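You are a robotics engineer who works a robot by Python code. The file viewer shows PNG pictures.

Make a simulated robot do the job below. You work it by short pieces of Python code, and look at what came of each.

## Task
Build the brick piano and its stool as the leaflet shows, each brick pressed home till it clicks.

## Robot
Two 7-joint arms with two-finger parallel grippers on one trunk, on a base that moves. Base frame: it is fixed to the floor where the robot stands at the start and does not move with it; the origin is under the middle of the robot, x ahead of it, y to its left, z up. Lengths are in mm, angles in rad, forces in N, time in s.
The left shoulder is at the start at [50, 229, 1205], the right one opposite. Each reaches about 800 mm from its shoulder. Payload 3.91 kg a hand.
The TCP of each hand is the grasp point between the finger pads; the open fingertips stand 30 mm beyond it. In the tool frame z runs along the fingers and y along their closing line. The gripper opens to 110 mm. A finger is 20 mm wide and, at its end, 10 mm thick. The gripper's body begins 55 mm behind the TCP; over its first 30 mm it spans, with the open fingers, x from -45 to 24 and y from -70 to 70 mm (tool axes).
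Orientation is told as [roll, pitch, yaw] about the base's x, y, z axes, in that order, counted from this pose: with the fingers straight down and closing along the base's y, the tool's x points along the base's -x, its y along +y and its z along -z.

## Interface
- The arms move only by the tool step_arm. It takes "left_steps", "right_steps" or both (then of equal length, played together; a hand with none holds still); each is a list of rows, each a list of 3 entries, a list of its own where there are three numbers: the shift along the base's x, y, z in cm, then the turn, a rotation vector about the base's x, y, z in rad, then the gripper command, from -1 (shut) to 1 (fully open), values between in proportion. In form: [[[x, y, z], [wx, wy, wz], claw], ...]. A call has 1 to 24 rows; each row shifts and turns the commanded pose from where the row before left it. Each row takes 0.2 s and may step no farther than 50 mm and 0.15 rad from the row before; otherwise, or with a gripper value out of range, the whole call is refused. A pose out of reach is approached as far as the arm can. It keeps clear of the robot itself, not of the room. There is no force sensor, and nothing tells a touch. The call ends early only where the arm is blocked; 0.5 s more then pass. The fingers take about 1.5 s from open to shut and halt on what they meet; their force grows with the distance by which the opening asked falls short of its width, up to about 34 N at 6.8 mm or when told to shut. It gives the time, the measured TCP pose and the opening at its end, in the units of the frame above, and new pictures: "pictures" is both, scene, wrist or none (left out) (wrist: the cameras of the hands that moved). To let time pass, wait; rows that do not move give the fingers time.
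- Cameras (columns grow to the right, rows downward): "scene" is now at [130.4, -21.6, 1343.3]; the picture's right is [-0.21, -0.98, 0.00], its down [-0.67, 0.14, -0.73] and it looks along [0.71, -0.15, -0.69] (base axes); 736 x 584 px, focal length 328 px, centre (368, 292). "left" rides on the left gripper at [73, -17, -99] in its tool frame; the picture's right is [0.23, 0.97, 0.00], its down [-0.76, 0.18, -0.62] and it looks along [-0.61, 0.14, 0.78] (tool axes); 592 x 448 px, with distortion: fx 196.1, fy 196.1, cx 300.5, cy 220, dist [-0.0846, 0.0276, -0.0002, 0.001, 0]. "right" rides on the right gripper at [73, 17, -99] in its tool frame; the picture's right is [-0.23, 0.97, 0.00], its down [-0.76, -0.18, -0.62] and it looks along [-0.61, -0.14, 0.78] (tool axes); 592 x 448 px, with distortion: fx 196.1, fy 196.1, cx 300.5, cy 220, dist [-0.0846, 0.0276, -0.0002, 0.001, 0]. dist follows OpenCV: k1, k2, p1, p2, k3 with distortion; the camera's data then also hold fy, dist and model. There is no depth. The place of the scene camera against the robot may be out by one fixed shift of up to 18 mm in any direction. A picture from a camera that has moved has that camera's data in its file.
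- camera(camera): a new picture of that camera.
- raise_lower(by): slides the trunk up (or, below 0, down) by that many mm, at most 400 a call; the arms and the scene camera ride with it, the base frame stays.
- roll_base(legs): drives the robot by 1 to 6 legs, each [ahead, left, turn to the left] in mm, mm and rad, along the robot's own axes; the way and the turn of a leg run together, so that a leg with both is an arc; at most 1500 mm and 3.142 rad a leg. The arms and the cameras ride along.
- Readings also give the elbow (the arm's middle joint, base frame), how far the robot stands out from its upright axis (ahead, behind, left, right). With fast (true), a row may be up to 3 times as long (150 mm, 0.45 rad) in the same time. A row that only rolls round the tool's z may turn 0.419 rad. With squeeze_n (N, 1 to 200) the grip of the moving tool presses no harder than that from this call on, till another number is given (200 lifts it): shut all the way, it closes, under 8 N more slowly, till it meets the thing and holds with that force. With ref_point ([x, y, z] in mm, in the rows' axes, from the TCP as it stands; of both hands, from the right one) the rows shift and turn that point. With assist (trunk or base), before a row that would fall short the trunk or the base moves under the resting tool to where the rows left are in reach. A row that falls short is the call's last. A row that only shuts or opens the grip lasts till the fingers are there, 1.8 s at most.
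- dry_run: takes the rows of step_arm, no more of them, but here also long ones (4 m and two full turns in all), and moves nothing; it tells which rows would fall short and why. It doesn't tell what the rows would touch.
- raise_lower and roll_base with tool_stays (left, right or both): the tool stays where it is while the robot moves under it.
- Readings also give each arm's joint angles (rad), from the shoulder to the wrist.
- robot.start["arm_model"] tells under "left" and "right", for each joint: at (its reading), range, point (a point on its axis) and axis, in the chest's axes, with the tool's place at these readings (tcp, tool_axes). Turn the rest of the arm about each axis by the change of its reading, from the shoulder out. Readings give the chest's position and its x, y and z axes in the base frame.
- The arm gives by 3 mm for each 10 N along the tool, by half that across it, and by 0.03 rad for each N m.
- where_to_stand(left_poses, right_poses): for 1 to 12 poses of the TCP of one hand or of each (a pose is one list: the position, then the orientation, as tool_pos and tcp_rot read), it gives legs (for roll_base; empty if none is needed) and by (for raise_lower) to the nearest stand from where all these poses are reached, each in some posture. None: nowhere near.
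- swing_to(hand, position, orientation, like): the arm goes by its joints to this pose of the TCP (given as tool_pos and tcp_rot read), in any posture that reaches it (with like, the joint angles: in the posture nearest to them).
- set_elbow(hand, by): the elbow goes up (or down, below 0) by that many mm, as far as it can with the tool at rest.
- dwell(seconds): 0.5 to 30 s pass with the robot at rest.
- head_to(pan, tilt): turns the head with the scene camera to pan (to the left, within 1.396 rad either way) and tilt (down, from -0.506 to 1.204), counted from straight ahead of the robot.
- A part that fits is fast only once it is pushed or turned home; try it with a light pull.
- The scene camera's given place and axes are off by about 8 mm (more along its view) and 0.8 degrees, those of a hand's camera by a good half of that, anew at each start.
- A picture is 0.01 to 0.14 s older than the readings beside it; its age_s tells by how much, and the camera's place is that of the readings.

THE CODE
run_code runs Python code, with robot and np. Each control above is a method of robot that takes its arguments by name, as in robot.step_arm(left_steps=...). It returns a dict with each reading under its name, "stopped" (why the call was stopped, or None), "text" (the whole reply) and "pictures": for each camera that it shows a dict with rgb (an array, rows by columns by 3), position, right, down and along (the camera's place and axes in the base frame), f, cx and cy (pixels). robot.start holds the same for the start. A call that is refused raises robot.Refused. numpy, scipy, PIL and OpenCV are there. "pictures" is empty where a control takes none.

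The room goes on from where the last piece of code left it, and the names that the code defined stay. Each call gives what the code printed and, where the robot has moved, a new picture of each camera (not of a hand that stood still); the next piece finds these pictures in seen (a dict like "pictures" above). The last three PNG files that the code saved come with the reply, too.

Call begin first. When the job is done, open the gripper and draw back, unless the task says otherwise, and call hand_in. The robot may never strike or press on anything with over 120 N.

Request:
begin()

```text
The code runs in /workdir/runs/start0.
time: 0.0
left_tool_pos: [412.7, 55.8, 1211.6]
left_tcp_rot: [0.0, 0.001, 0.003]
left_gripper_width: 109.9
left_joint angles: [1.972, 0.396, -1.45, 1.632, -1.175, 1.812, -1.834]
left_elbow: [321.5, 329.6, 1320.4]
right_tool_pos: [367.2, -308.1, 1250.4]
right_tcp_rot: [0.0, 0.0, 0.0]
right_gripper_width: 110.3
right_joint angles: [-0.218, 2.262, 0.609, 1.838, -0.838, 1.649, -2.55]
right_elbow: [110.6, -461.8, 1403.6]
trunk travel left (down, up): [-425.0, 78.0]
robot x, y, heading: [-1.8, 1.9, -0.001]
stands out: [458.0, 295.0, 391.0, 535.0]
chest position: [-0.6, -0.4, 1205.6]
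chest axes: [[1.0, 0.0, 0.0], [0.0, 1.0, 0.0], [0.0, 0.0, 1.0]]
head pan, tilt: [-0.209, 0.756]
at 0 s; pictures: scene, right, left
```

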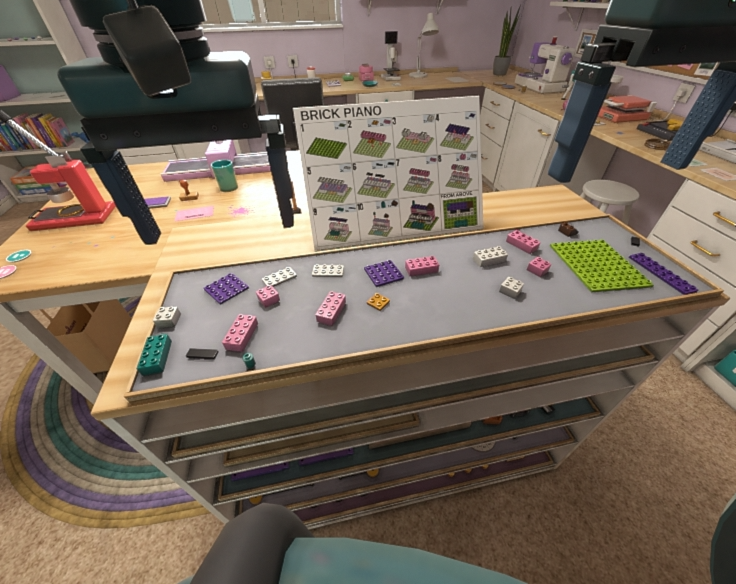

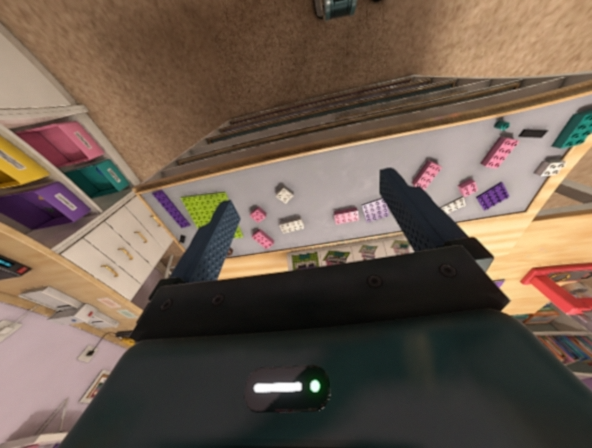

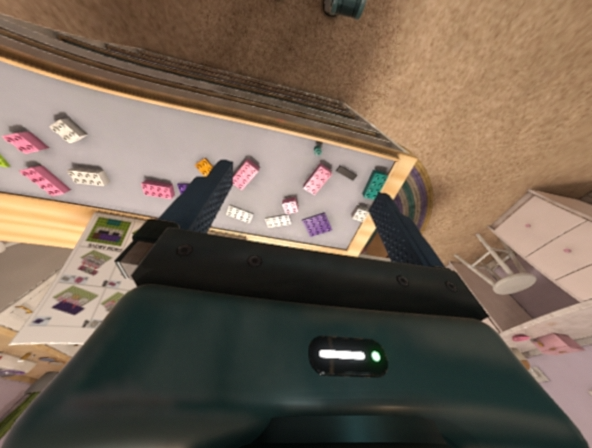

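```python
import cv2, json
from PIL import Image
print(robot.start.keys())
print(robot.start['text'])
for k,v in robot.start['pictures'].items():
    print(k,{a:(b if a!='rgb' else b.shape) for a,b in v.items()})
print(robot.start['arm_model'])
im=robot.start['pictures']['scene']['rgb']
Image.fromarray(im[85:260,280:500]).resize((1320,1050),Image.LANCZOS).save('leaf.png')
print([m for m in dir(robot) if not m.startswith('_')])
```

```text
dict_keys(['stopped', 'text', 'time', 'left_tool_pos', 'left_tcp_rot', 'left_gripper_width', 'left_joint angles', 'left_elbow', 'right_tool_pos', 'right_tcp_rot', 'right_gripper_width', 'right_joint angles', 'right_elbow', 'trunk travel left (down, up)', 'robot x, y, heading', 'stands out', 'chest position', 'chest axes', 'head pan, tilt', 'pictures', 'arm_model'])
time: 0.0
left_tool_pos: [412.7, 55.8, 1211.6]
left_tcp_rot: [0.0, 0.001, 0.003]
left_gripper_width: 109.9
left_joint angles: [1.972, 0.396, -1.45, 1.632, -1.175, 1.812, -1.834]
left_elbow: [321.5, 329.6, 1320.4]
right_tool_pos: [367.2, -308.1, 1250.4]
right_tcp_rot: [0.0, 0.0, 0.0]
right_gripper_width: 110.3
right_joint angles: [-0.218, 2.262, 0.609, 1.838, -0.838, 1.649, -2.55]
right_elbow: [110.6, -461.8, 1403.6]
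trunk travel left (down, up): [-425.0, 78.0]
robot x, y, heading: [-1.8, 1.9, -0.001]
stands out: [458.0, 295.0, 391.0, 535.0]
chest position: [-0.6, -0.4, 1205.6]
chest axes: [[1.0, 0.0, 0.0], [0.0, 1.0, 0.0], [0.0, 0.0, 1.0]]
head pan, tilt: [-0.209, 0.756]
scene {'position': array([ 130.4,  -21.6, 1343.3]), 'right': array([-0.2082, -0.9781,  0.    ]), 'down': array([-0.6704,  0.1427, -0.7282]), 'along': array([ 0.7122, -0.1516, -0.6854]), 'f': 327.5, 'cx': 368.0, 'cy': 292.0, 'age_s': 0.039, 'rgb': (584, 736, 3)}
right {'position': array([ 293.7, -289. , 1348.3]), 'right': array([0.228 , 0.9737, 0.0011]), 'down': array([ 0.761 , -0.179 ,  0.6236]), 'along': array([ 0.6074, -0.1414, -0.7817]), 'f': 196.1, 'cx': 300.5, 'cy': 220.0, 'fy': 196.1, 'dist': array([-0.0846,  0.0276, -0.0002,  0.001 ,  0.    ]), 'model': 'radial', 'age_s': 0.02, 'rgb': (448, 592, 3)}
left {'position': array([ 339.8,   39.1, 1308.1]), 'right': array([-0.2299,  0.9733, -0.0012]), 'down': array([0.7604, 0.1805, 0.6239]), 'along': array([ 0.6074,  0.1425, -0.7815]), 'f': 196.1, 'cx': 300.5, 'cy': 220.0, 'fy': 196.1, 'dist': array([-0.0846,  0.0276, -0.0002,  0.001 ,  0.    ]), 'model': 'radial', 'age_s': 0.023, 'rgb': (448, 592, 3)}
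{'left': {'at': [1.97205, 0.39671, -1.45019, 1.63118, -1.17426, 1.81095, -1.83417], 'range': [[-1.15192, 2.96706], [-0.40143, 2.56563], [-2.56563, 2.56563], [0.03491, 2.51327], [-2.86234, 2.86234], [-2.00713, 2.00713], [-3.00197, 3.00197]], 'point': [[50.0, 164.6, 0.0], [50.0, 229.0, 0.0], [129.0, 264.9, 33.5], [319.3, 330.5, 116.9], [361.1, 247.1, 147.3], [413.0, 55.9, 195.9], [413.0, 55.9, 140.9]], 'axis': [[0.0, -1.0, 0.0], [-0.3906, 0.0, 0.9206], [-0.849, -0.3865, -0.3602], [0.4305, -0.111, -0.8957], [-0.2544, 0.9372, -0.2384], [0.9651, 0.262, 0.0003], [-0.0004, 0.0006, 1.0]], 'slides': [False, False, False, False, False, False, False], 'tcp': [413.1, 55.8, 5.9], 'tool_axes': [[-1.0, -0.0017, -0.0004], [-0.0017, 1.0, -0.0006], [0.0004, -0.0006, -1.0]]}, 'right': {'at': [-0.21886, 2.26247, 0.6086, 1.83836, -0.83793, 1.64899, -2.55062], 'range': [[-1.15192, 2.96706], [-0.40143, 2.56563], [-2.56563, 2.56563], [0.03491, 2.51327], [-2.86234, 2.86234], [-2.00713, 2.00713], [-3.00197, 3.00197]], 'point': [[50.0, -164.6, 0.0], [50.0, -229.0, 0.0], [62.9, -300.6, 57.9], [110.8, -460.5, 198.1], [197.7, -420.1, 218.9], [366.6, -306.8, 234.9], [366.7, -306.8, 179.9]], 'axis': [[0.0, -1.0, 0.0], [-0.9762, 0.0, 0.217], [0.1384, -0.7702, 0.6226], [-0.421, 0.5233, 0.7409], [0.828, 0.5553, 0.0783], [-0.557, 0.8305, 0.0], [0.0001, 0.0, -1.0]], 'slides': [False, False, False, False, False, False, False], 'tcp': [366.7, -306.8, 44.9], 'tool_axes': [[-1.0, 0.0002, -0.0001], [0.0002, 1.0, 0.0], [0.0001, 0.0, -1.0]]}}
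['Refused', 'start']
at 0 s; pictures: leaf.png
```

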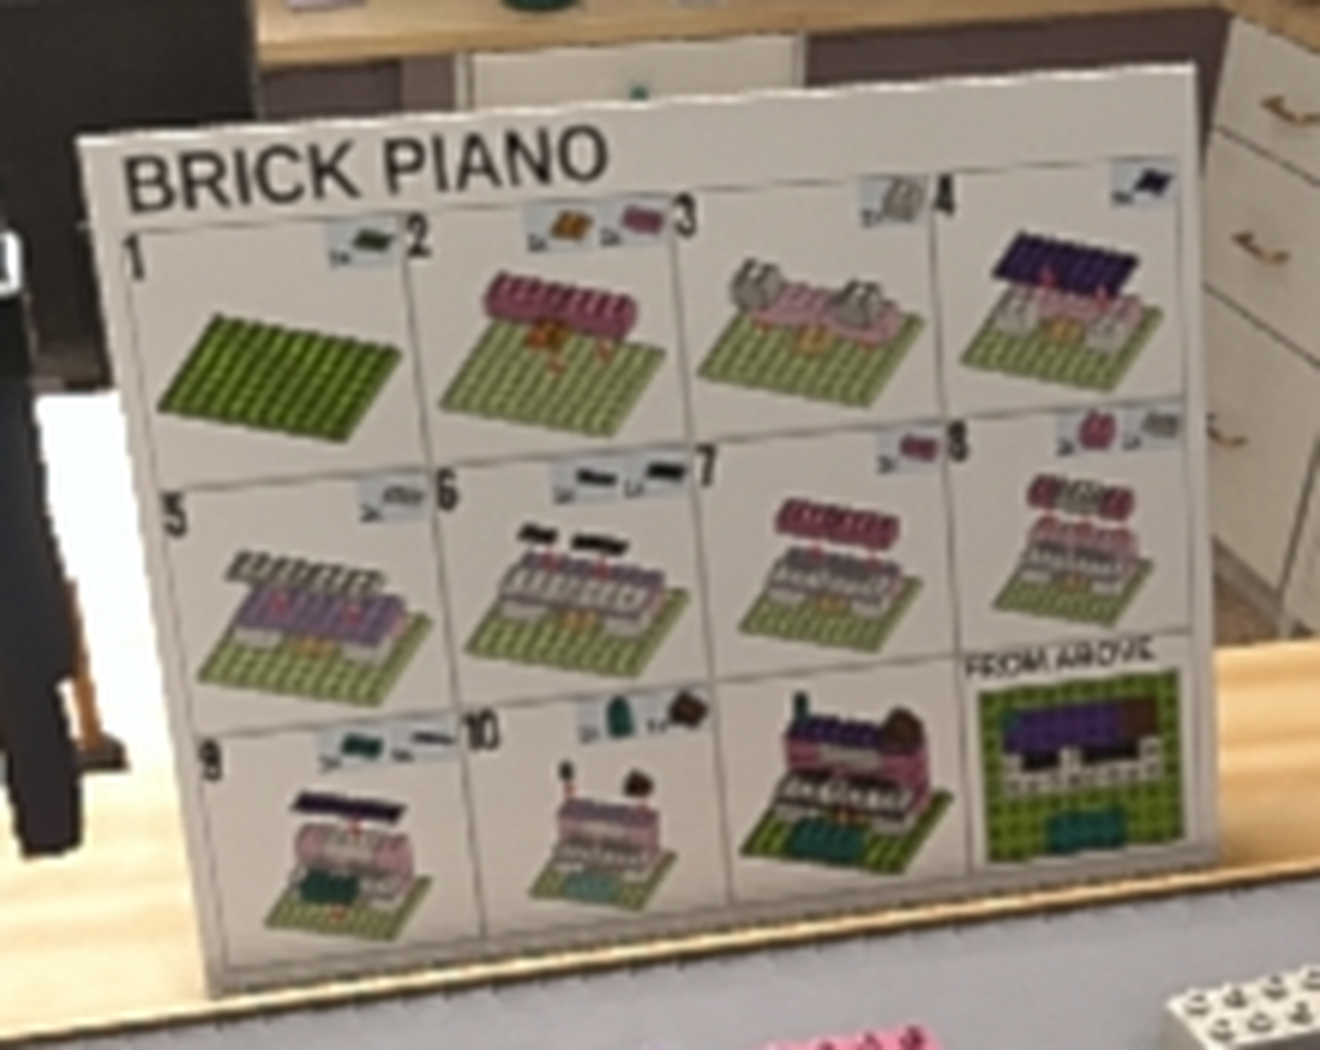

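```python
import cv2, json, pickle, time
from PIL import Image, ImageDraw
from scipy.spatial.transform import Rotation as Rot
np.set_printoptions(precision=2,suppress=True,linewidth=160)
def camR(c): return np.array([c['right'],c['down'],c['along']],float)
def camK(c): return np.array([[c['f'],0,c['cx']],[0,c.get('fy',c['f']),c['cy']],[0,0,1.]])
def ray(c,uv):
    uv=np.array(uv,float).reshape(-1,1,2)
    d=np.array(c.get('dist',np.zeros(5)),float)
    n=cv2.undistortPointsIter(uv,camK(c),d,None,None,(3,50,1e-9)).reshape(-1,2)
    v=np.c_[n,np.ones(len(n))]@camR(c)
    return v/np.linalg.norm(v,axis=1,keepdims=True)
def proj(c,P):
    P=np.array(P,float).reshape(-1,3)
    q=(P-c['position'])@camR(c).T
    x=q[:,0]/q[:,2]; y=q[:,1]/q[:,2]
    k1,k2,p1,p2,k3=c.get('dist',np.zeros(5))
    r2=x*x+y*y; s=1+k1*r2+k2*r2*r2+k3*r2**3
    xd=x*s+2*p1*x*y+p2*(r2+2*x*x); yd=y*s+p1*(r2+2*y*y)+2*p2*x*y
    return np.c_[c['f']*xd+c['cx'],c.get('fy',c['f'])*yd+c['cy']]
def hit(c,uv,z):
    r=ray(c,uv); t=(z-c['position'][2])/r[:,2]
    return c['position']+r*t[:,None]
def tri(obs):
    A=np.zeros((3,3));b=np.zeros(3)
    for c,uv in obs:
        r=ray(c,uv)[0]; M=np.eye(3)-np.outer(r,r); A+=M; b+=M@c['position']
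    P=np.linalg.solve(A,b)
    return P,[proj(c,P)[0]-uv for c,uv in obs]
S0=robot.start['pictures']
for name,o in dict(orange=((378,300),(204,166),None),pinkA=((331,306),(246,173),(427,173)),pinkB=((240,331),(318,179),(500,151)),purple=((226,287),(317,224),(493,196)),pinkC=((422,265),(157,187),(346,214)),white=((490,254),(87,176),(291,225)),w22=((511,285),(68,128),(284,194))).items():
    obs=[(S0[k],p) for k,p in zip(('scene','left','right'),o) if p]
    print(name,tri(obs))
def crop(c,box,s=4,name='c.png',rot=False):
    im=Image.fromarray(c['rgb'] if isinstance(c,dict) else c).crop(box)
    im=im.resize((int(im.width*s),int(im.height*s)),Image.LANCZOS)
    if rot: im=im.rotate(180)
    im.save(name)
crop(S0['scene'],(120,230,440,400),4,'a.png')
crop(S0['scene'],(420,200,736,320),4,'b.png')
```

```text
orange (array([ 551.29, -128.7 ,  912.35]), [array([-0.82,  0.77]), array([-0.99,  0.3 ])])
pinkA (array([548.58, -38.09, 919.96]), [array([-2.34,  0.18]), array([-2.19,  1.99]), array([-0.52, -2.24])])
pinkB (array([525.12, 118.15, 921.47]), [array([-2.55, -1.72]), array([-1.53,  1.54]), array([-0.96, -3.05])])
purple (array([658.21, 155.9 , 911.67]), [array([-1.99, -2.21]), array([-1.06,  1.98]), array([-1.48, -3.61])])
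pinkC (array([ 629.07, -240.96,  918.88]), [array([-0.62, -0.26]), array([-0.77,  1.67]), array([-0.47, -1.77])])
white (array([ 633.23, -396.63,  919.93]), [array([-0.26, -0.23]), array([-0.47,  1.32]), array([-0.32, -1.3 ])])
w22 (array([ 530.15, -387.  ,  919.78]), [array([-0.56,  0.91]), array([-1.71,  2.58]), array([-0.17, -1.71])])
at 0 s; pictures: a.png, b.png
```

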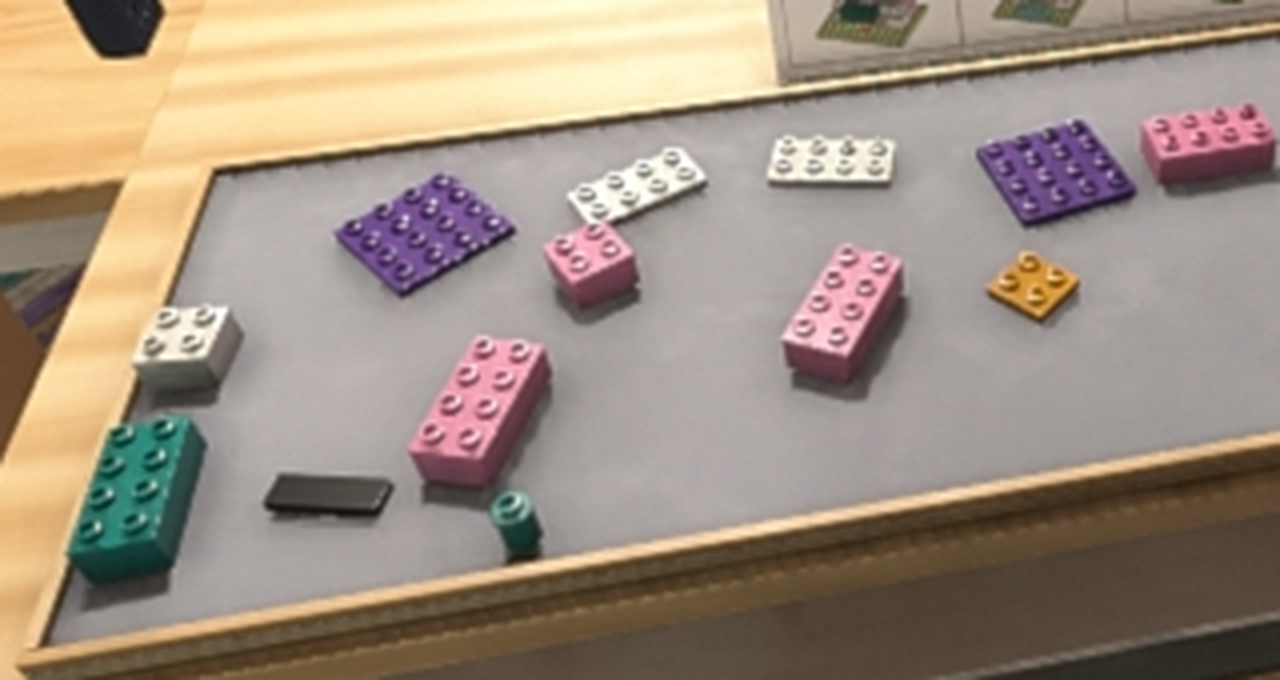

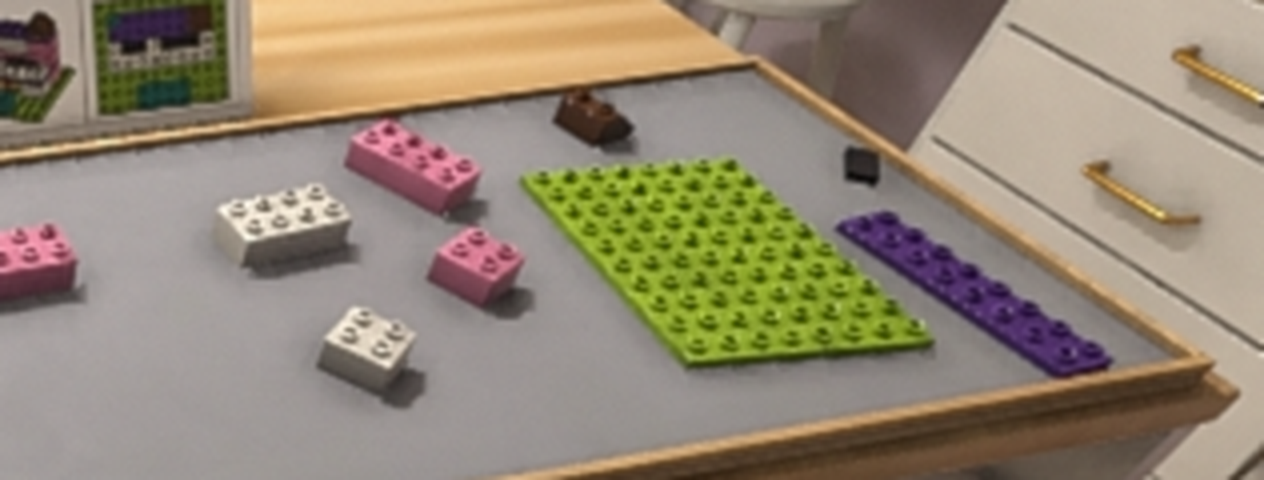

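```python
c=S0['scene']
for n,p in dict(tl=(174,272),tr=(608,216),br=(722,290),bl=(126,396),g1=(551,245),g2=(604,239),g3=(653,285),g4=(592,291),leafL=(315,251),leafR=(483,231),brown=(568,231),black=(635,242),black3=(202,354),cyl=(250,365)).items():
    print(n,hit(c,p,903))
def ortho(c,x0,x1,y0,y1,z,s=2):
    # picture: up = +x, left=+y
    xs=np.arange(x1,x0,-1/s); ys=np.arange(y1,y0,-1/s)
    X,Y=np.meshgrid(xs,ys,indexing='ij')
    P=np.stack([X,Y,np.full_like(X,z)],-1).reshape(-1,3)
    uv=proj(c,P).reshape(X.shape+(2,)).astype(np.float32)
    return cv2.remap(c['rgb'],uv[...,0],uv[...,1],cv2.INTER_CUBIC)
o=ortho(c,380,800,-800,330,905,1.3)
Image.fromarray(o).save('a.png')
```

```text
tl [[732.51 266.3  903.  ]]
tr [[ 740.19 -790.22  903.  ]]
br [[ 448.04 -803.79  903.  ]]
bl [[444.14 274.51 903.  ]]
g1 [[ 654.97 -566.29  903.  ]]
g2 [[ 650.69 -703.92  903.  ]]
g3 [[ 488.87 -682.75  903.  ]]
g4 [[ 498.95 -550.74  903.  ]]
leafL [[745.26 -29.88 903.  ]]
leafR [[ 742.25 -439.37  903.  ]]
brown [[ 698.97 -642.68  903.  ]]
black [[ 624.83 -765.98  903.  ]]
black3 [[499.87 176.92 903.  ]]
cyl [[461.66  99.22 903.  ]]
at 0 s; pictures: a.png
```

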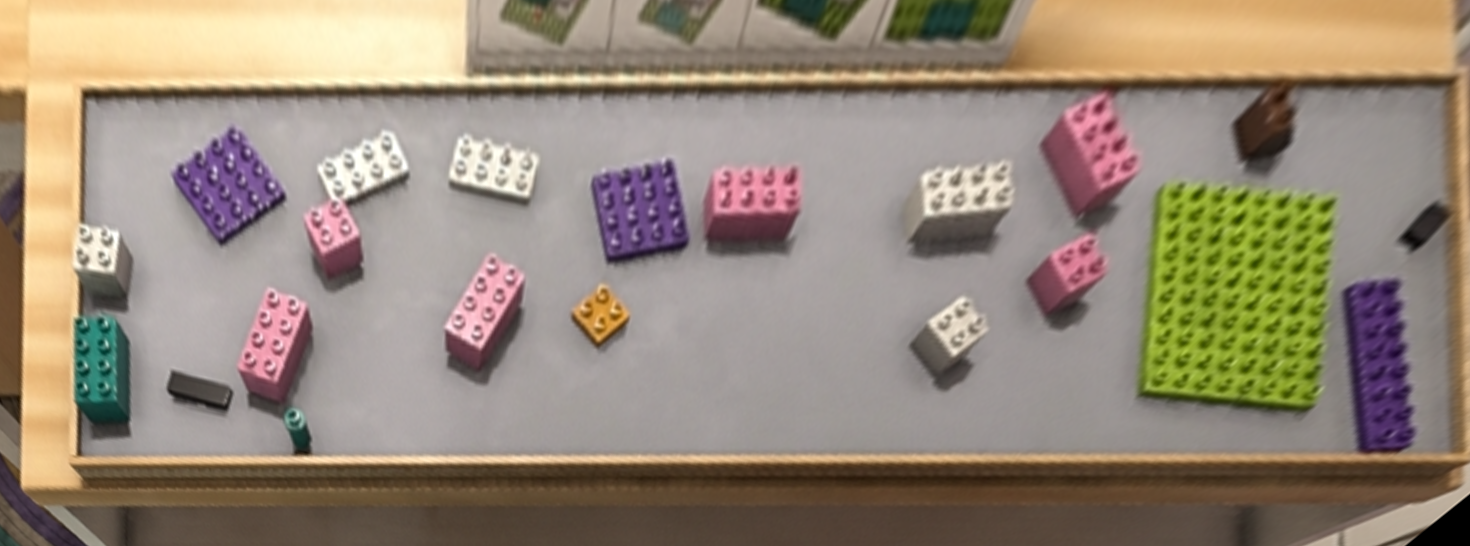

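```python
c=S0['scene']
from scipy.optimize import least_squares
uv=np.array([(315,251),(483,231),(479,96),(293,107.5)])
def f(p):
    x,y,yaw,lean,W,H=p
    u=np.array([np.sin(yaw),-np.cos(yaw),0]); n=np.array([np.cos(yaw),np.sin(yaw),0])
    v=n*np.sin(lean)+np.array([0,0,np.cos(lean)])
    o=np.array([x,y,903])
    return (proj(c,[o,o+u*W,o+u*W+v*H,o+v*H])-uv).ravel()
r=least_squares(f,[745,-30,0,0.2,410,290]); print(r.x,r.fun)
R0=np.diag([-1.,1,-1])
def Rt(rot): return Rot.from_euler('xyz',rot).as_matrix()@R0
for h in ('left','right'):
    R=Rt(robot.start[h+'_tcp_rot']); cc=S0[h]
    print(h,R.T@(cc['position']-robot.start[h+'_tool_pos']),camR(cc)@R)
r=robot.dry_run(right_steps=[[[25,0,-15],[0,-1.0,0],1]])
print(r['text'])
r=robot.where_to_stand(right_poses=[[700,-100,1120,0,-1,0],[700,-380,1120,0,-1,0],[680,-100,990,0,-1,0],[680,-380,990,0,-1,0]])
print(r['text'])
```

```text
[743.17 -28.61   0.     0.54 411.78 297.94] [-0.48  0.61 -0.06 -0.57  0.01  0.41  0.47 -0.45]
left [ 73.05 -16.48 -96.43] [[ 0.23  0.97  0.  ]
 [-0.76  0.18 -0.62]
 [-0.61  0.14  0.78]]
right [ 73.5  19.1 -97.9] [[-0.23  0.97 -0.  ]
 [-0.76 -0.18 -0.62]
 [-0.61 -0.14  0.78]]
every row is in reach
legs: [[75.0, 0.0, 0.0]]
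by: 0.0
at 0 s; pictures: scene
```

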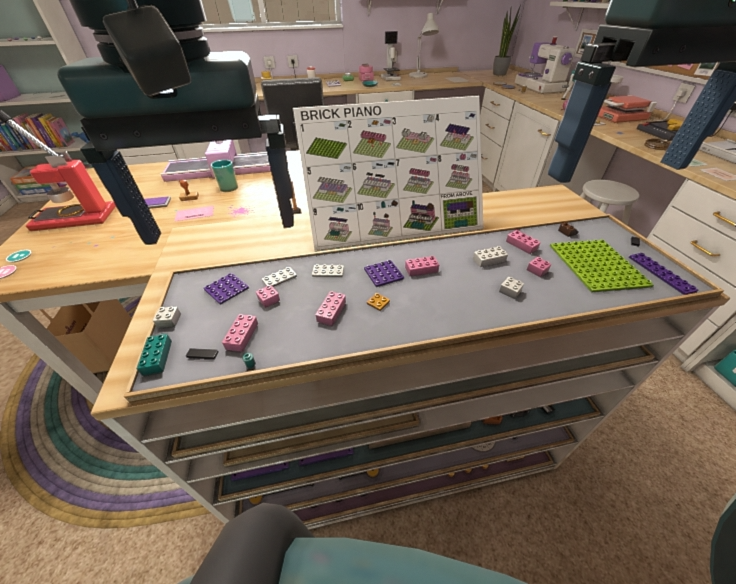

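```python
r=robot.head_to(pan=0,tilt=1.2)
print(r['text'])
c=r['pictures']['scene']; print({a:b for a,b in c.items() if a!='rgb'})
```

```text
time: 1.3
left_tool_pos: [412.6, 55.8, 1211.6]
left_tcp_rot: [0.0, 0.001, 0.003]
left_gripper_width: 109.9
left_joint angles: [1.972, 0.396, -1.45, 1.632, -1.175, 1.812, -1.834]
left_elbow: [321.5, 329.6, 1320.4]
right_tool_pos: [367.2, -308.1, 1250.4]
right_tcp_rot: [0.0, 0.0, 0.0]
right_gripper_width: 110.3
right_joint angles: [-0.218, 2.262, 0.609, 1.838, -0.838, 1.649, -2.55]
right_elbow: [110.6, -461.8, 1403.6]
trunk travel left (down, up): [-425.0, 78.0]
robot x, y, heading: [-1.8, 1.9, -0.001]
stands out: [458.0, 295.0, 391.0, 535.0]
chest position: [-0.6, -0.4, 1205.6]
chest axes: [[1.0, 0.0, 0.0], [0.0, 1.0, 0.0], [0.0, 0.0, 1.0]]
head pan, tilt: [-0.002, 1.201]
{'position': array([  95.4,   -0.1, 1304.9]), 'right': array([-0., -1.,  0.]), 'down': array([-0.93,  0.  , -0.36]), 'along': array([ 0.36, -0.  , -0.93]), 'f': 327.5, 'cx': 368.0, 'cy': 292.0, 'age_s': 0.043}
at 1 s; pictures: scene
```

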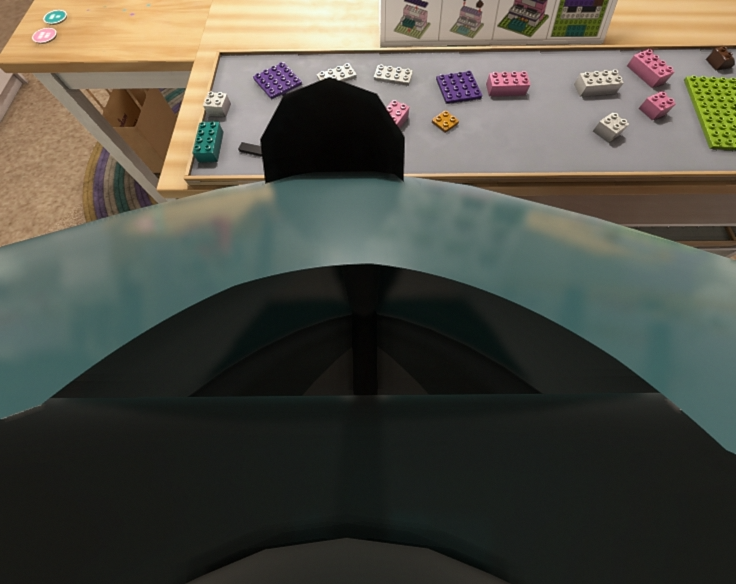

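```python
r=robot.head_to(pan=0,tilt=0.72)
print(hit(S0['right'],[(335,19),(378,1)],60), hit(S0['left'],[(345,17),(330,14)],60))
print('cabinet foot', hit(S0['right'],[(415,75),(230,120)],0), hit(S0['left'],[(345,103),(0,20)],0))
print('top edge', hit(S0['scene'],[(93,413),(728,297)],897))
crop(S0['right'],(200,0,500,150),4,'a.png')
```

```text
[[134.21 -81.72  60.  ]
 [121.39 117.6   60.  ]] [[ 96.19 189.78  60.  ]
 [103.06 119.32  60.  ]]
cabinet foot [[ 455.87  347.89    0.  ]
 [ 442.3  -785.54    0.  ]] [[  435.92   329.55     0.  ]
 [  519.08 -1364.87     0.  ]]
top edge [[ 429.35  316.21  897.  ]
 [ 433.55 -806.26  897.  ]]
at 3 s; pictures: scene, a.png
```

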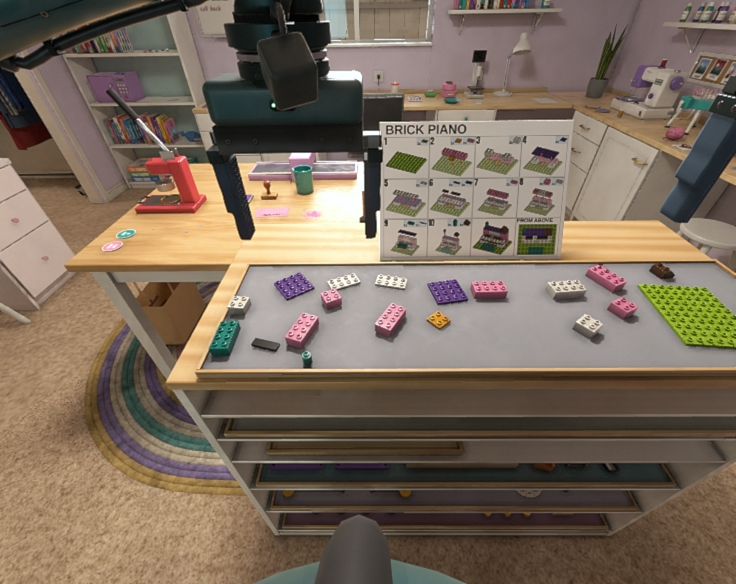

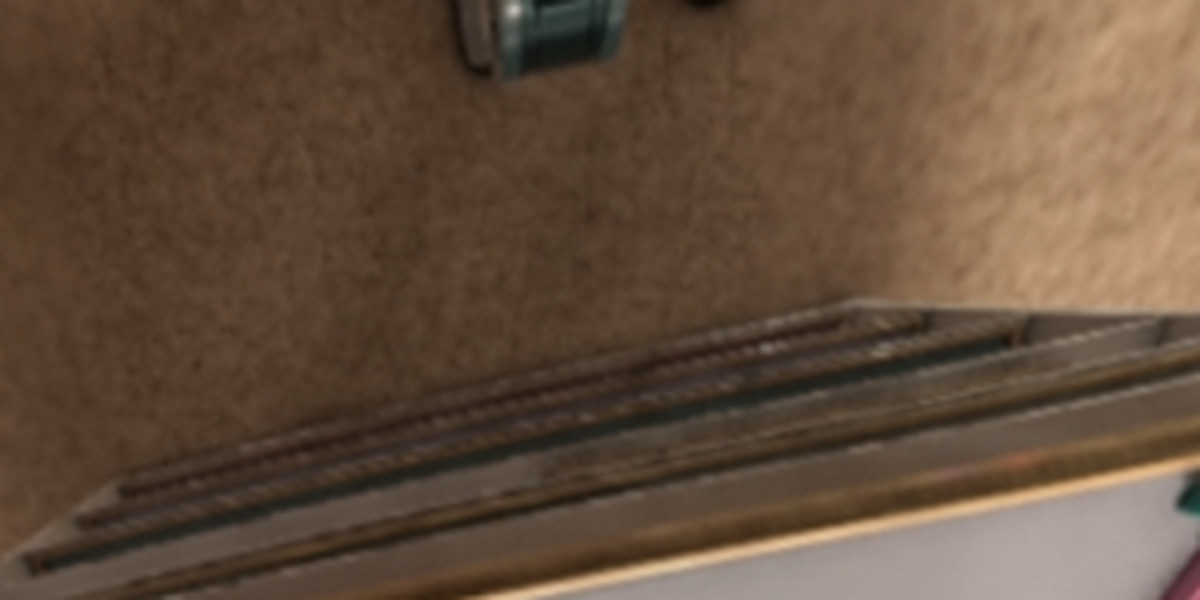

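```python
ST={'last':robot.start}
GR={'left':1.0,'right':1.0}
def upd(r):
    ST['last']=r
    if r.get('stopped'): print('STOPPED:',r['stopped'])
    return r
def pose(h,r=None):
    r=r or ST['last']
    return np.array(r[h+'_tool_pos'],float),Rot.from_euler('xyz',r[h+'_tcp_rot'])
CMD={h:pose(h) for h in ('left','right')}
def rows_to(h,p,rot=None,step=40,rstep=0.13,g=None,start=None):
    p0,r0=start or CMD[h]
    p=np.array(p,float) if p is not None else p0
    r1=r0 if rot is None else (rot if isinstance(rot,Rot) else Rot.from_euler('xyz',rot))
    dv=(r1*r0.inv()).as_rotvec(); d=p-p0
    n=int(max(1,np.ceil(np.linalg.norm(d)/step),np.ceil(np.linalg.norm(dv)/rstep)))
    g=GR[h] if g is None else g
    return [[list(map(float,d/n/10)),list(map(float,dv/n)),float(g)] for i in range(n)],(p,r1)
def move(h,p=None,rot=None,step=40,rstep=0.13,g=None,pics=None,**kw):
    rows,end=rows_to(h,p,rot,step,rstep,g)
    if g is not None: GR[h]=g
    for i in range(0,len(rows),24):
        a={h+'_steps':rows[i:i+24]}; a.update(kw)
        if pics and i+24>=len(rows): a['pictures']=pics
        r=upd(robot.step_arm(**a))
        if r.get('stopped'):
            CMD[h]=pose(h); return r
    CMD[h]=end
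    return r
r=move('right',[367,-308,1250],[0,0.6,0],pics='wrist')
print(r['text'])
```

```text
time: 4.1
left_tool_pos: [412.5, 56.1, 1211.6]
left_tcp_rot: [0.0, 0.001, 0.003]
left_gripper_width: 109.9
left_joint angles: [1.972, 0.396, -1.45, 1.632, -1.175, 1.81, -1.834]
left_elbow: [321.2, 330.2, 1323.5]
right_tool_pos: [366.9, -307.8, 1250.6]
right_tcp_rot: [-0.003, 0.6, -0.004]
right_gripper_width: 110.3
right_joint angles: [-0.487, 2.538, 0.492, 1.491, -0.517, 2.014, -2.752]
right_elbow: [189.1, -396.7, 1426.0]
right joints allow a turn about the tool's z of: [5.76, -0.175]
trunk travel left (down, up): [-425.0, 78.0]
robot x, y, heading: [-1.8, 1.9, -0.001]
stands out: [529.0, 295.0, 391.0, 468.0]
chest position: [-0.7, -0.1, 1205.7]
chest axes: [[1.0, 0.0, 0.0002], [0.0, 1.0, -0.0003], [-0.0002, 0.0003, 1.0]]
head pan, tilt: [-0.002, 0.719]
at 4 s; pictures: scene, right
```

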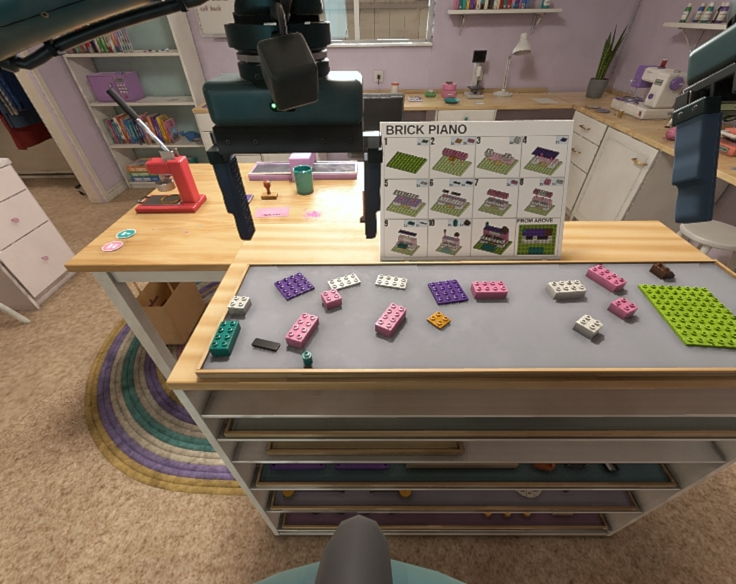

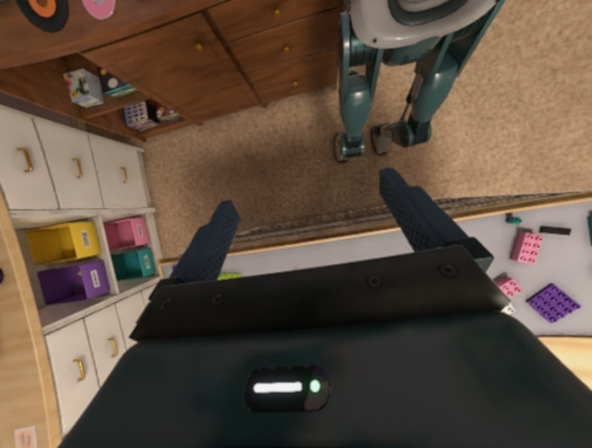

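```python
c=r['pictures']['right']
print('feet',hit(c,[(352,158),(415,143)],50))
for z in (300,400,500): print('knees',z,hit(c,[(355,122),(425,108)],z))
print('hip',hit(c,[(400,45)],950))
print('behind cabinet',hit(c,[(265,105),(335,85)],0))
crop(c,(300,0,520,220),4,'a.png')
```

```text
feet [[105.47 -71.92  50.  ]
 [ 92.37 333.18  50.  ]]
knees 300 [[-28.03 -63.17 300.  ]
 [-21.24 294.62 300.  ]]
knees 400 [[  8.3  -84.22 400.  ]
 [ 14.46 240.24 400.  ]]
knees 500 [[  44.62 -105.27  500.  ]
 [  50.15  185.87  500.  ]]
hip [[ 76.3  -84.55 950.  ]]
behind cabinet [[-405.67 -583.69    0.  ]
 [-413.99  -82.48    0.  ]]
at 4 s; pictures: a.png
```

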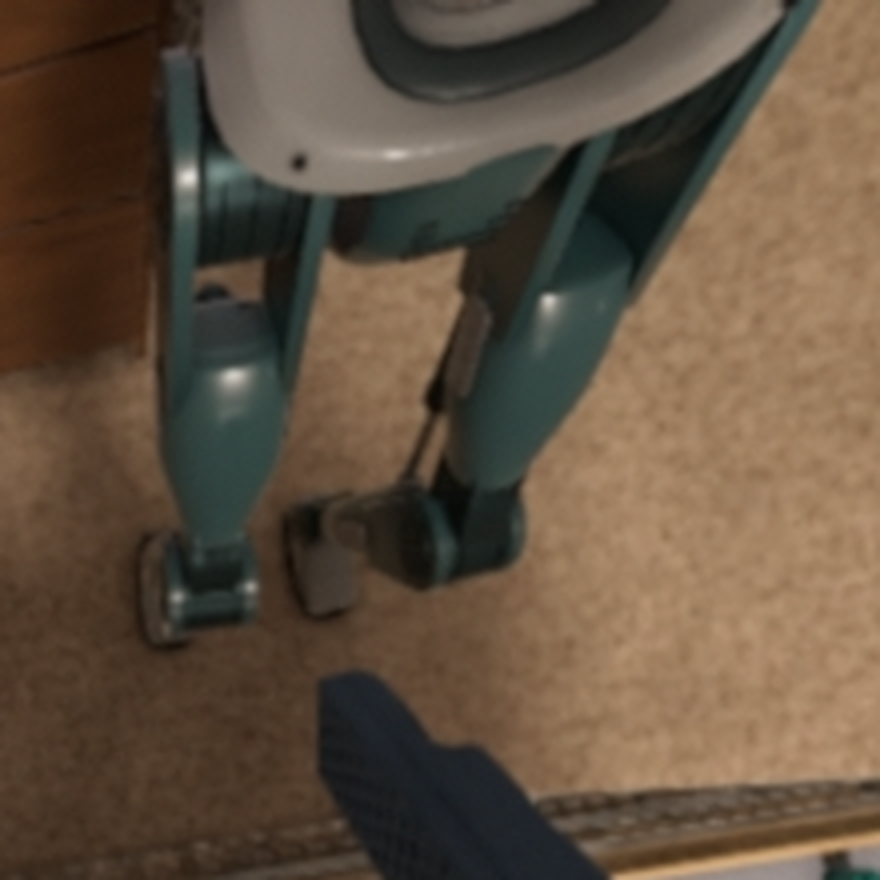

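```python
r=move('right',[367,-308,1250],[0,0,0])
r=upd(robot.roll_base(legs=[[0,-240,0],[110,0,0]]))
print(r['text'])
CMD={h:pose(h) for h in ('left','right')}
```

```text
time: 9.6
left_tool_pos: [522.8, -180.9, 1210.4]
left_tcp_rot: [0.0, 0.001, 0.005]
left_gripper_width: 109.9
left_joint angles: [1.97, 0.396, -1.45, 1.632, -1.175, 1.81, -1.834]
left_elbow: [430.3, 92.1, 1321.9]
right_tool_pos: [477.5, -542.4, 1248.8]
right_tcp_rot: [-0.001, -0.001, -0.001]
right_gripper_width: 110.3
right_joint angles: [-0.225, 2.257, 0.62, 1.84, -0.843, 1.653, -2.543]
right_elbow: [221.8, -696.3, 1402.0]
trunk travel left (down, up): [-426.0, 77.0]
robot x, y, heading: [112.2, -237.7, 0.004]
stands out: [458.0, 295.0, 391.0, 536.0]
chest position: [109.5, -236.8, 1205.2]
chest axes: [[1.0, 0.0012, 0.0005], [-0.0012, 1.0, 0.0], [-0.0005, 0.0, 1.0]]
head pan, tilt: [-0.002, 0.719]
at 10 s; pictures: scene, right, left
```

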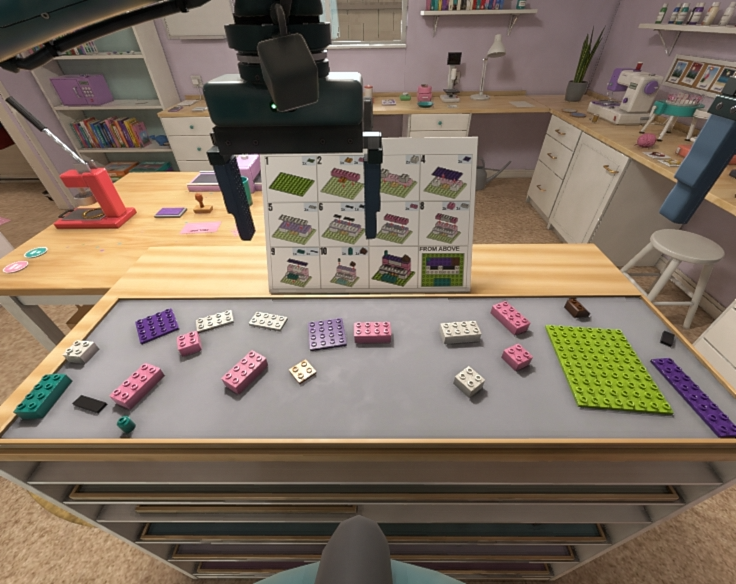

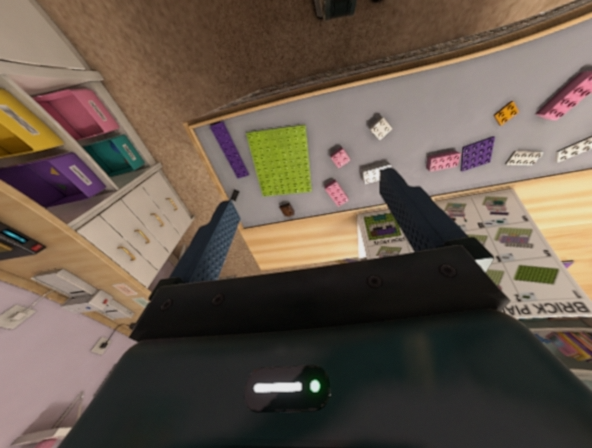

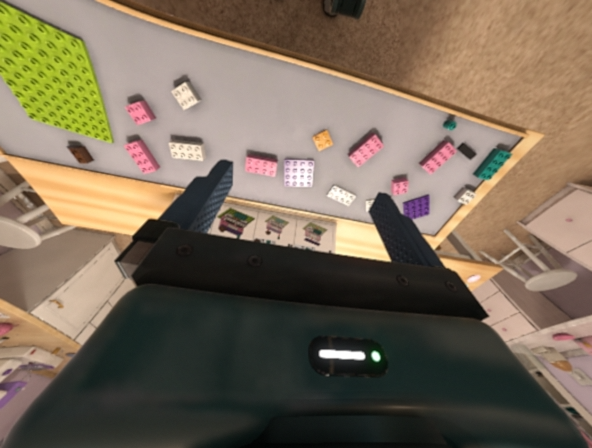

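```python
r=move('left',[470,60,1210],[0,0,0])
LO=np.array([743,-29,903.]); LU=np.array([0,-1.,0]); LV=np.array([np.sin(.54),0,np.cos(.54)]); LN=np.array([-np.cos(.54),0,np.sin(.54)])
tgt=LO+LU*300+LV*150+LN*110
print(tgt)
rows,_=rows_to('right',tgt,[0,-1.03,0])
print(robot.dry_run(right_steps=rows)['text'])
r=move('right',tgt,[0,-1.03,0],pics='both')
print(r['text'])
```

```text
[ 725.77 -329.   1088.21]
right hand would fall short: row 9, 10 (row 9: joint 1, 2 at its end (1 is at the shoulder); short by 17.0 mm and 0.035 rad; another posture of the arm reaches the last pose; with assist the robot looks for a place from which the rows are in reach)
time: 13.7
left_tool_pos: [470.0, 60.9, 1209.6]
left_tcp_rot: [-0.001, 0.002, 0.001]
left_gripper_width: 109.9
left_joint angles: [2.121, 1.145, -1.559, 1.967, -1.141, 1.944, -2.236]
left_elbow: [285.4, 267.7, 1283.6]
right_tool_pos: [690.5, -360.5, 1110.6]
right_tcp_rot: [-0.003, -0.88, 0.002]
right_gripper_width: 110.3
right_joint angles: [-1.15, 2.566, 1.138, 1.861, -2.208, 1.089, -1.607]
right_elbow: [409.6, -619.0, 1304.2]
right hand out of reach, approached as far as the arm can: row 9 (row 9: joint 1, 2 at its end (1 is at the shoulder); short by 16.0 mm and 0.035 rad)
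right joints allow a turn about the tool's z of: [4.538, -1.396]
trunk travel left (down, up): [-426.0, 77.0]
robot x, y, heading: [112.5, -237.6, 0.004]
stands out: [608.0, 295.0, 566.0, 450.0]
chest position: [111.7, -237.3, 1204.9]
chest axes: [[1.0, 0.0012, -0.0003], [-0.0012, 1.0, 0.0], [0.0003, 0.0, 1.0]]
head pan, tilt: [-0.002, 0.719]
at 14 s; pictures: scene, right, left
```

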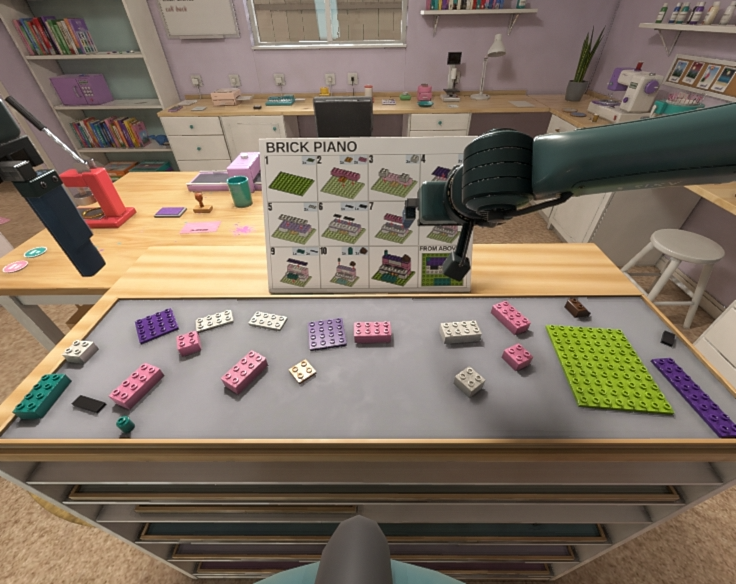

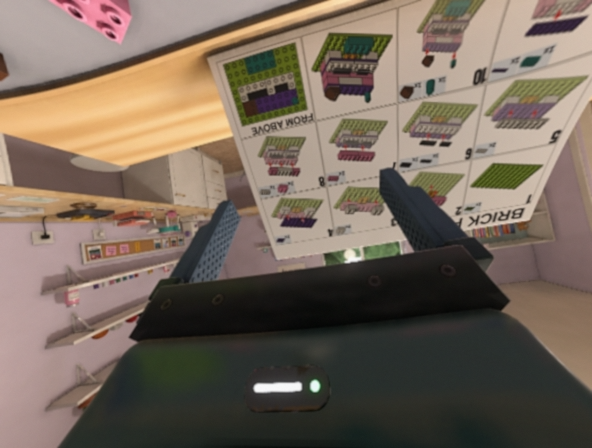

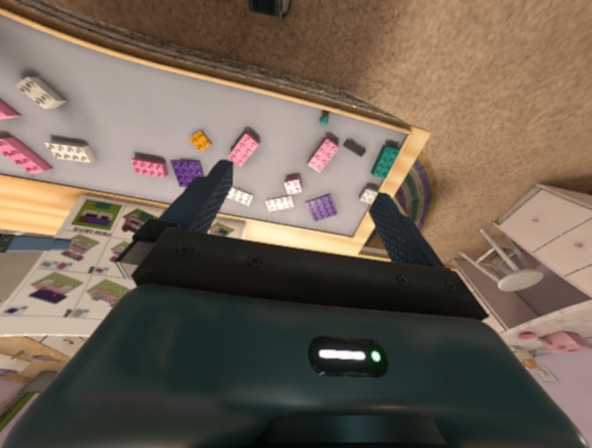

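```python
CMD['right']=pose('right')
def move(h,p=None,rot=None,step=40,rstep=0.13,g=None,pics=None,check=True,**kw):
    rows,end=rows_to(h,p,rot,step,rstep,g)
    for i in range(0,len(rows),24):
        a={h+'_steps':rows[i:i+24]}
        if check:
            t=robot.dry_run(**a)['text']
            if 'every row is in reach' not in t: raise RuntimeError(t)
        a.update(kw)
        if g is not None: GR[h]=g
        if pics and i+24>=len(rows): a['pictures']=pics
        r=upd(robot.step_arm(**a))
        if r.get('stopped') or 'out of reach' in r['text']:
            CMD[h]=pose(h); raise RuntimeError(r['text'])
    CMD[h]=end
    return r
AM=robot.start['arm_model']
def fk(h,q,all=False):
    m=AM[h]; R=np.eye(3); t=np.zeros(3); pts=[];axs=[]
    for i in range(7):
        a=np.array(m['axis'][i]); a=a/np.linalg.norm(a); p=np.array(m['point'][i])
        pts.append(R@p+t); axs.append(R@a)
        Ri=Rot.from_rotvec(a*(q[i]-m['at'][i])).as_matrix()
        t=R@(p-Ri@p)+t; R=R@Ri
    P=R@np.array(m['tcp'])+t; T=R@np.array(m['tool_axes']).T
    return (P,T,np.array(pts),np.array(axs)) if all else (P,T)
def chest():
    r=ST['last']; return np.array(r['chest position']),np.array(r['chest axes']).T
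for h in ('left','right'):
    P,T=fk(h,ST['last'][h+'_joint angles']); c0,Rc=chest(); print(Rc@P+c0,pose(h)[0])
def ik(h,p,rot,q0,w=0.02,dz=0):
    c0,Rc=chest(); c0=c0+[0,0,dz]; Pt=Rc.T@(np.array(p)-c0); Tt=Rc.T@Rt(rot)
    lo,hi=np.array(AM[h]['range']).T
    q0=np.clip(q0,lo+1e-3,hi-1e-3)
    def f(q):
        P,T=fk(h,q); return np.r_[(P-Pt)/10,Rot.from_matrix(T@Tt.T).as_rotvec()*20,w*(q-q0)]
    s=least_squares(f,q0,bounds=(lo,hi)); return s.x,np.linalg.norm(s.fun[:6])
def planeview(c,O,U,V,u0,u1,v0,v1,s=3):
    us=np.arange(u0,u1,1/s); vs=np.arange(v1,v0,-1/s)
    Vv,Uu=np.meshgrid(vs,us,indexing='ij')
    P=O+Uu[...,None]*U+Vv[...,None]*V
    uv=proj(c,P.reshape(-1,3)).reshape(Uu.shape+(2,)).astype(np.float32)
    return cv2.remap(c['rgb'],uv[...,0],uv[...,1],cv2.INTER_CUBIC)
Image.fromarray(planeview(seen['right'],LO,LU,LV,-20,440,-20,320,3)).save('a.png')
```

```text
[ 470.67   59.82 1208.77] [ 470.    60.9 1209.6]
[ 689.57 -359.61 1110.57] [ 690.5 -360.5 1110.6]
at 14 s; pictures: a.png
```

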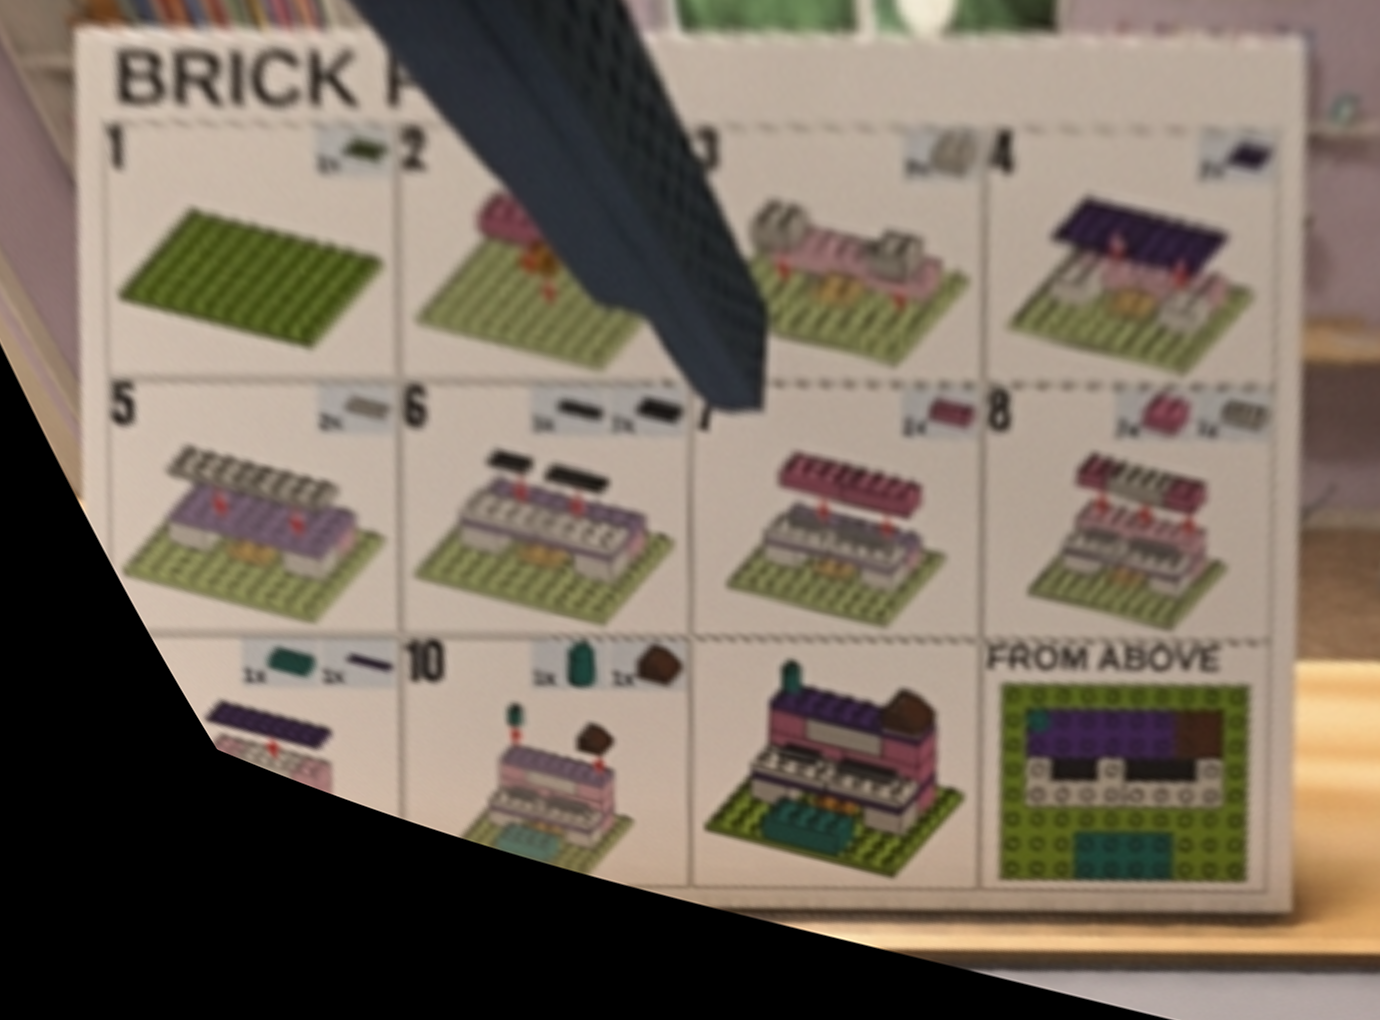

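```python
rng=np.random.default_rng(0)
def postures(h,p,rot,n=40,dz=0):
    lo,hi=np.array(AM[h]['range']).T; out=[]
    for i in range(n):
        q,e=ik(h,p,rot,rng.uniform(lo,hi),w=0.002,dz=dz)
        if e<0.05:
            P,T,pts,_=fk(h,q,True); c0,Rc=chest()
            out.append((np.minimum(q-lo,hi-q).min(),q,Rc@pts[3]+c0+[0,0,dz]))
    out.sort(key=lambda a:-a[0]); return out
for p,rot in [(tgt,[0,-1.03,0]),([560,-330,940],[0,0,0]),([560,-330,940],[0,0,1.57])]:
    print(p,rot)
    for m,q,e in postures('right',p,rot,25)[:10]: print(round(m,2),q,e)
```

```text
[ 725.77 -329.   1088.21] [0, -1.03, 0]
0.77 [ 1.63  0.52 -1.7   1.74  0.57 -1.21  1.48] [ 441.14 -601.99 1217.94]
0.75 [ 1.53  0.52 -1.58  1.74  0.52 -1.26  1.4 ] [ 440.49 -603.46 1193.54]
0.6 [ 1.14  0.44 -1.08  1.74  0.3  -1.41  1.06] [ 428.09 -581.03 1092.91]
0.35 [ 1.76  0.49 -1.86  1.74 -2.52  1.15 -1.55] [ 440.5  -595.9  1251.16]
0.29 [ 1.62  0.52 -1.69  1.74 -2.58  1.22 -1.67] [ 441.05 -602.37 1215.65]
0.27 [ 1.59  0.52 -1.66  1.74 -2.59  1.23 -1.69] [ 440.95 -602.91 1209.71]
0.15 [ 2.16  0.25 -2.41  1.74  0.78 -0.84  2.01] [ 422.98 -529.31 1361.19]
0.07 [ 2.21  0.18 -2.5   1.74  0.79 -0.78  2.09] [ 417.25 -510.52 1376.35]
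0.06 [ 1.2   0.46 -1.16  1.74 -2.8   1.39 -2.02] [ 431.23 -588.3  1109.32]
0.0 [ 0.61 -0.4  -0.09  1.74 -0.42 -1.34  0.02] [ 341.55 -343.3   983.14]
[560, -330, 940] [0, 0, 0]
0.67 [ 1.57  0.5  -1.8   1.72  1.53 -1.34  1.23] [ 443.18 -598.23 1199.05]
0.6 [ 1.69  0.47 -1.96  1.72  1.63 -1.22  1.23] [ 446.15 -588.91 1231.83]
0.58 [ 1.71  0.46 -1.98  1.72 -1.5   1.21 -1.92] [ 446.29 -587.78 1235.24]
0.52 [ 1.4   0.52 -1.59  1.72  1.41 -1.49  1.21] [ 436.92 -602.88 1157.29]
0.5 [ 1.77  0.43 -2.07  1.72  1.7  -1.14  1.22] [ 447.06 -580.2  1252.51]
0.5 [ 1.77  0.43 -2.07  1.72 -1.44  1.14 -1.92] [ 447.02 -580.01 1253.22]
0.21 [ 1.98  0.29 -2.36  1.72  1.94 -0.9   1.15] [ 444.46 -540.64 1310.69]
0.15 [ 0.99  0.43 -1.06  1.72  1.07 -1.86  1.09] [ 409.34 -578.88 1054.37]
[560, -330, 940] [0, 0, 1.57]
0.27 [ 1.18  0.5  -1.31  1.72 -1.9   1.68  2.74] [ 424.58 -597.15 1102.75]
0.23 [ 1.87  0.38 -2.2   1.72 -1.34  1.03  2.77] [ 446.88 -564.96 1279.81]
0.21 [ 1.73  0.45 -2.01  1.72 -1.48  1.18  2.8 ] [ 446.64 -585.03 1242.07]
0.01 [ 0.84  0.33 -0.86  1.72  0.89 -2.   -0.58] [ 393.46 -553.17 1016.76]
0.0 [ 0.84  0.33 -0.85  1.72  0.88 -2.01 -0.59] [ 392.49 -551.42 1014.79]
0.0 [ 0.84  0.33 -0.85  1.72  0.88 -2.01 -0.59] [ 392.49 -551.42 1014.78]
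0.0 [ 0.84  0.33 -0.85  1.73 -2.26  2.01  2.55] [ 392.38 -551.48 1014.68]
at 14 s; pictures: none, as the robot has not moved
```

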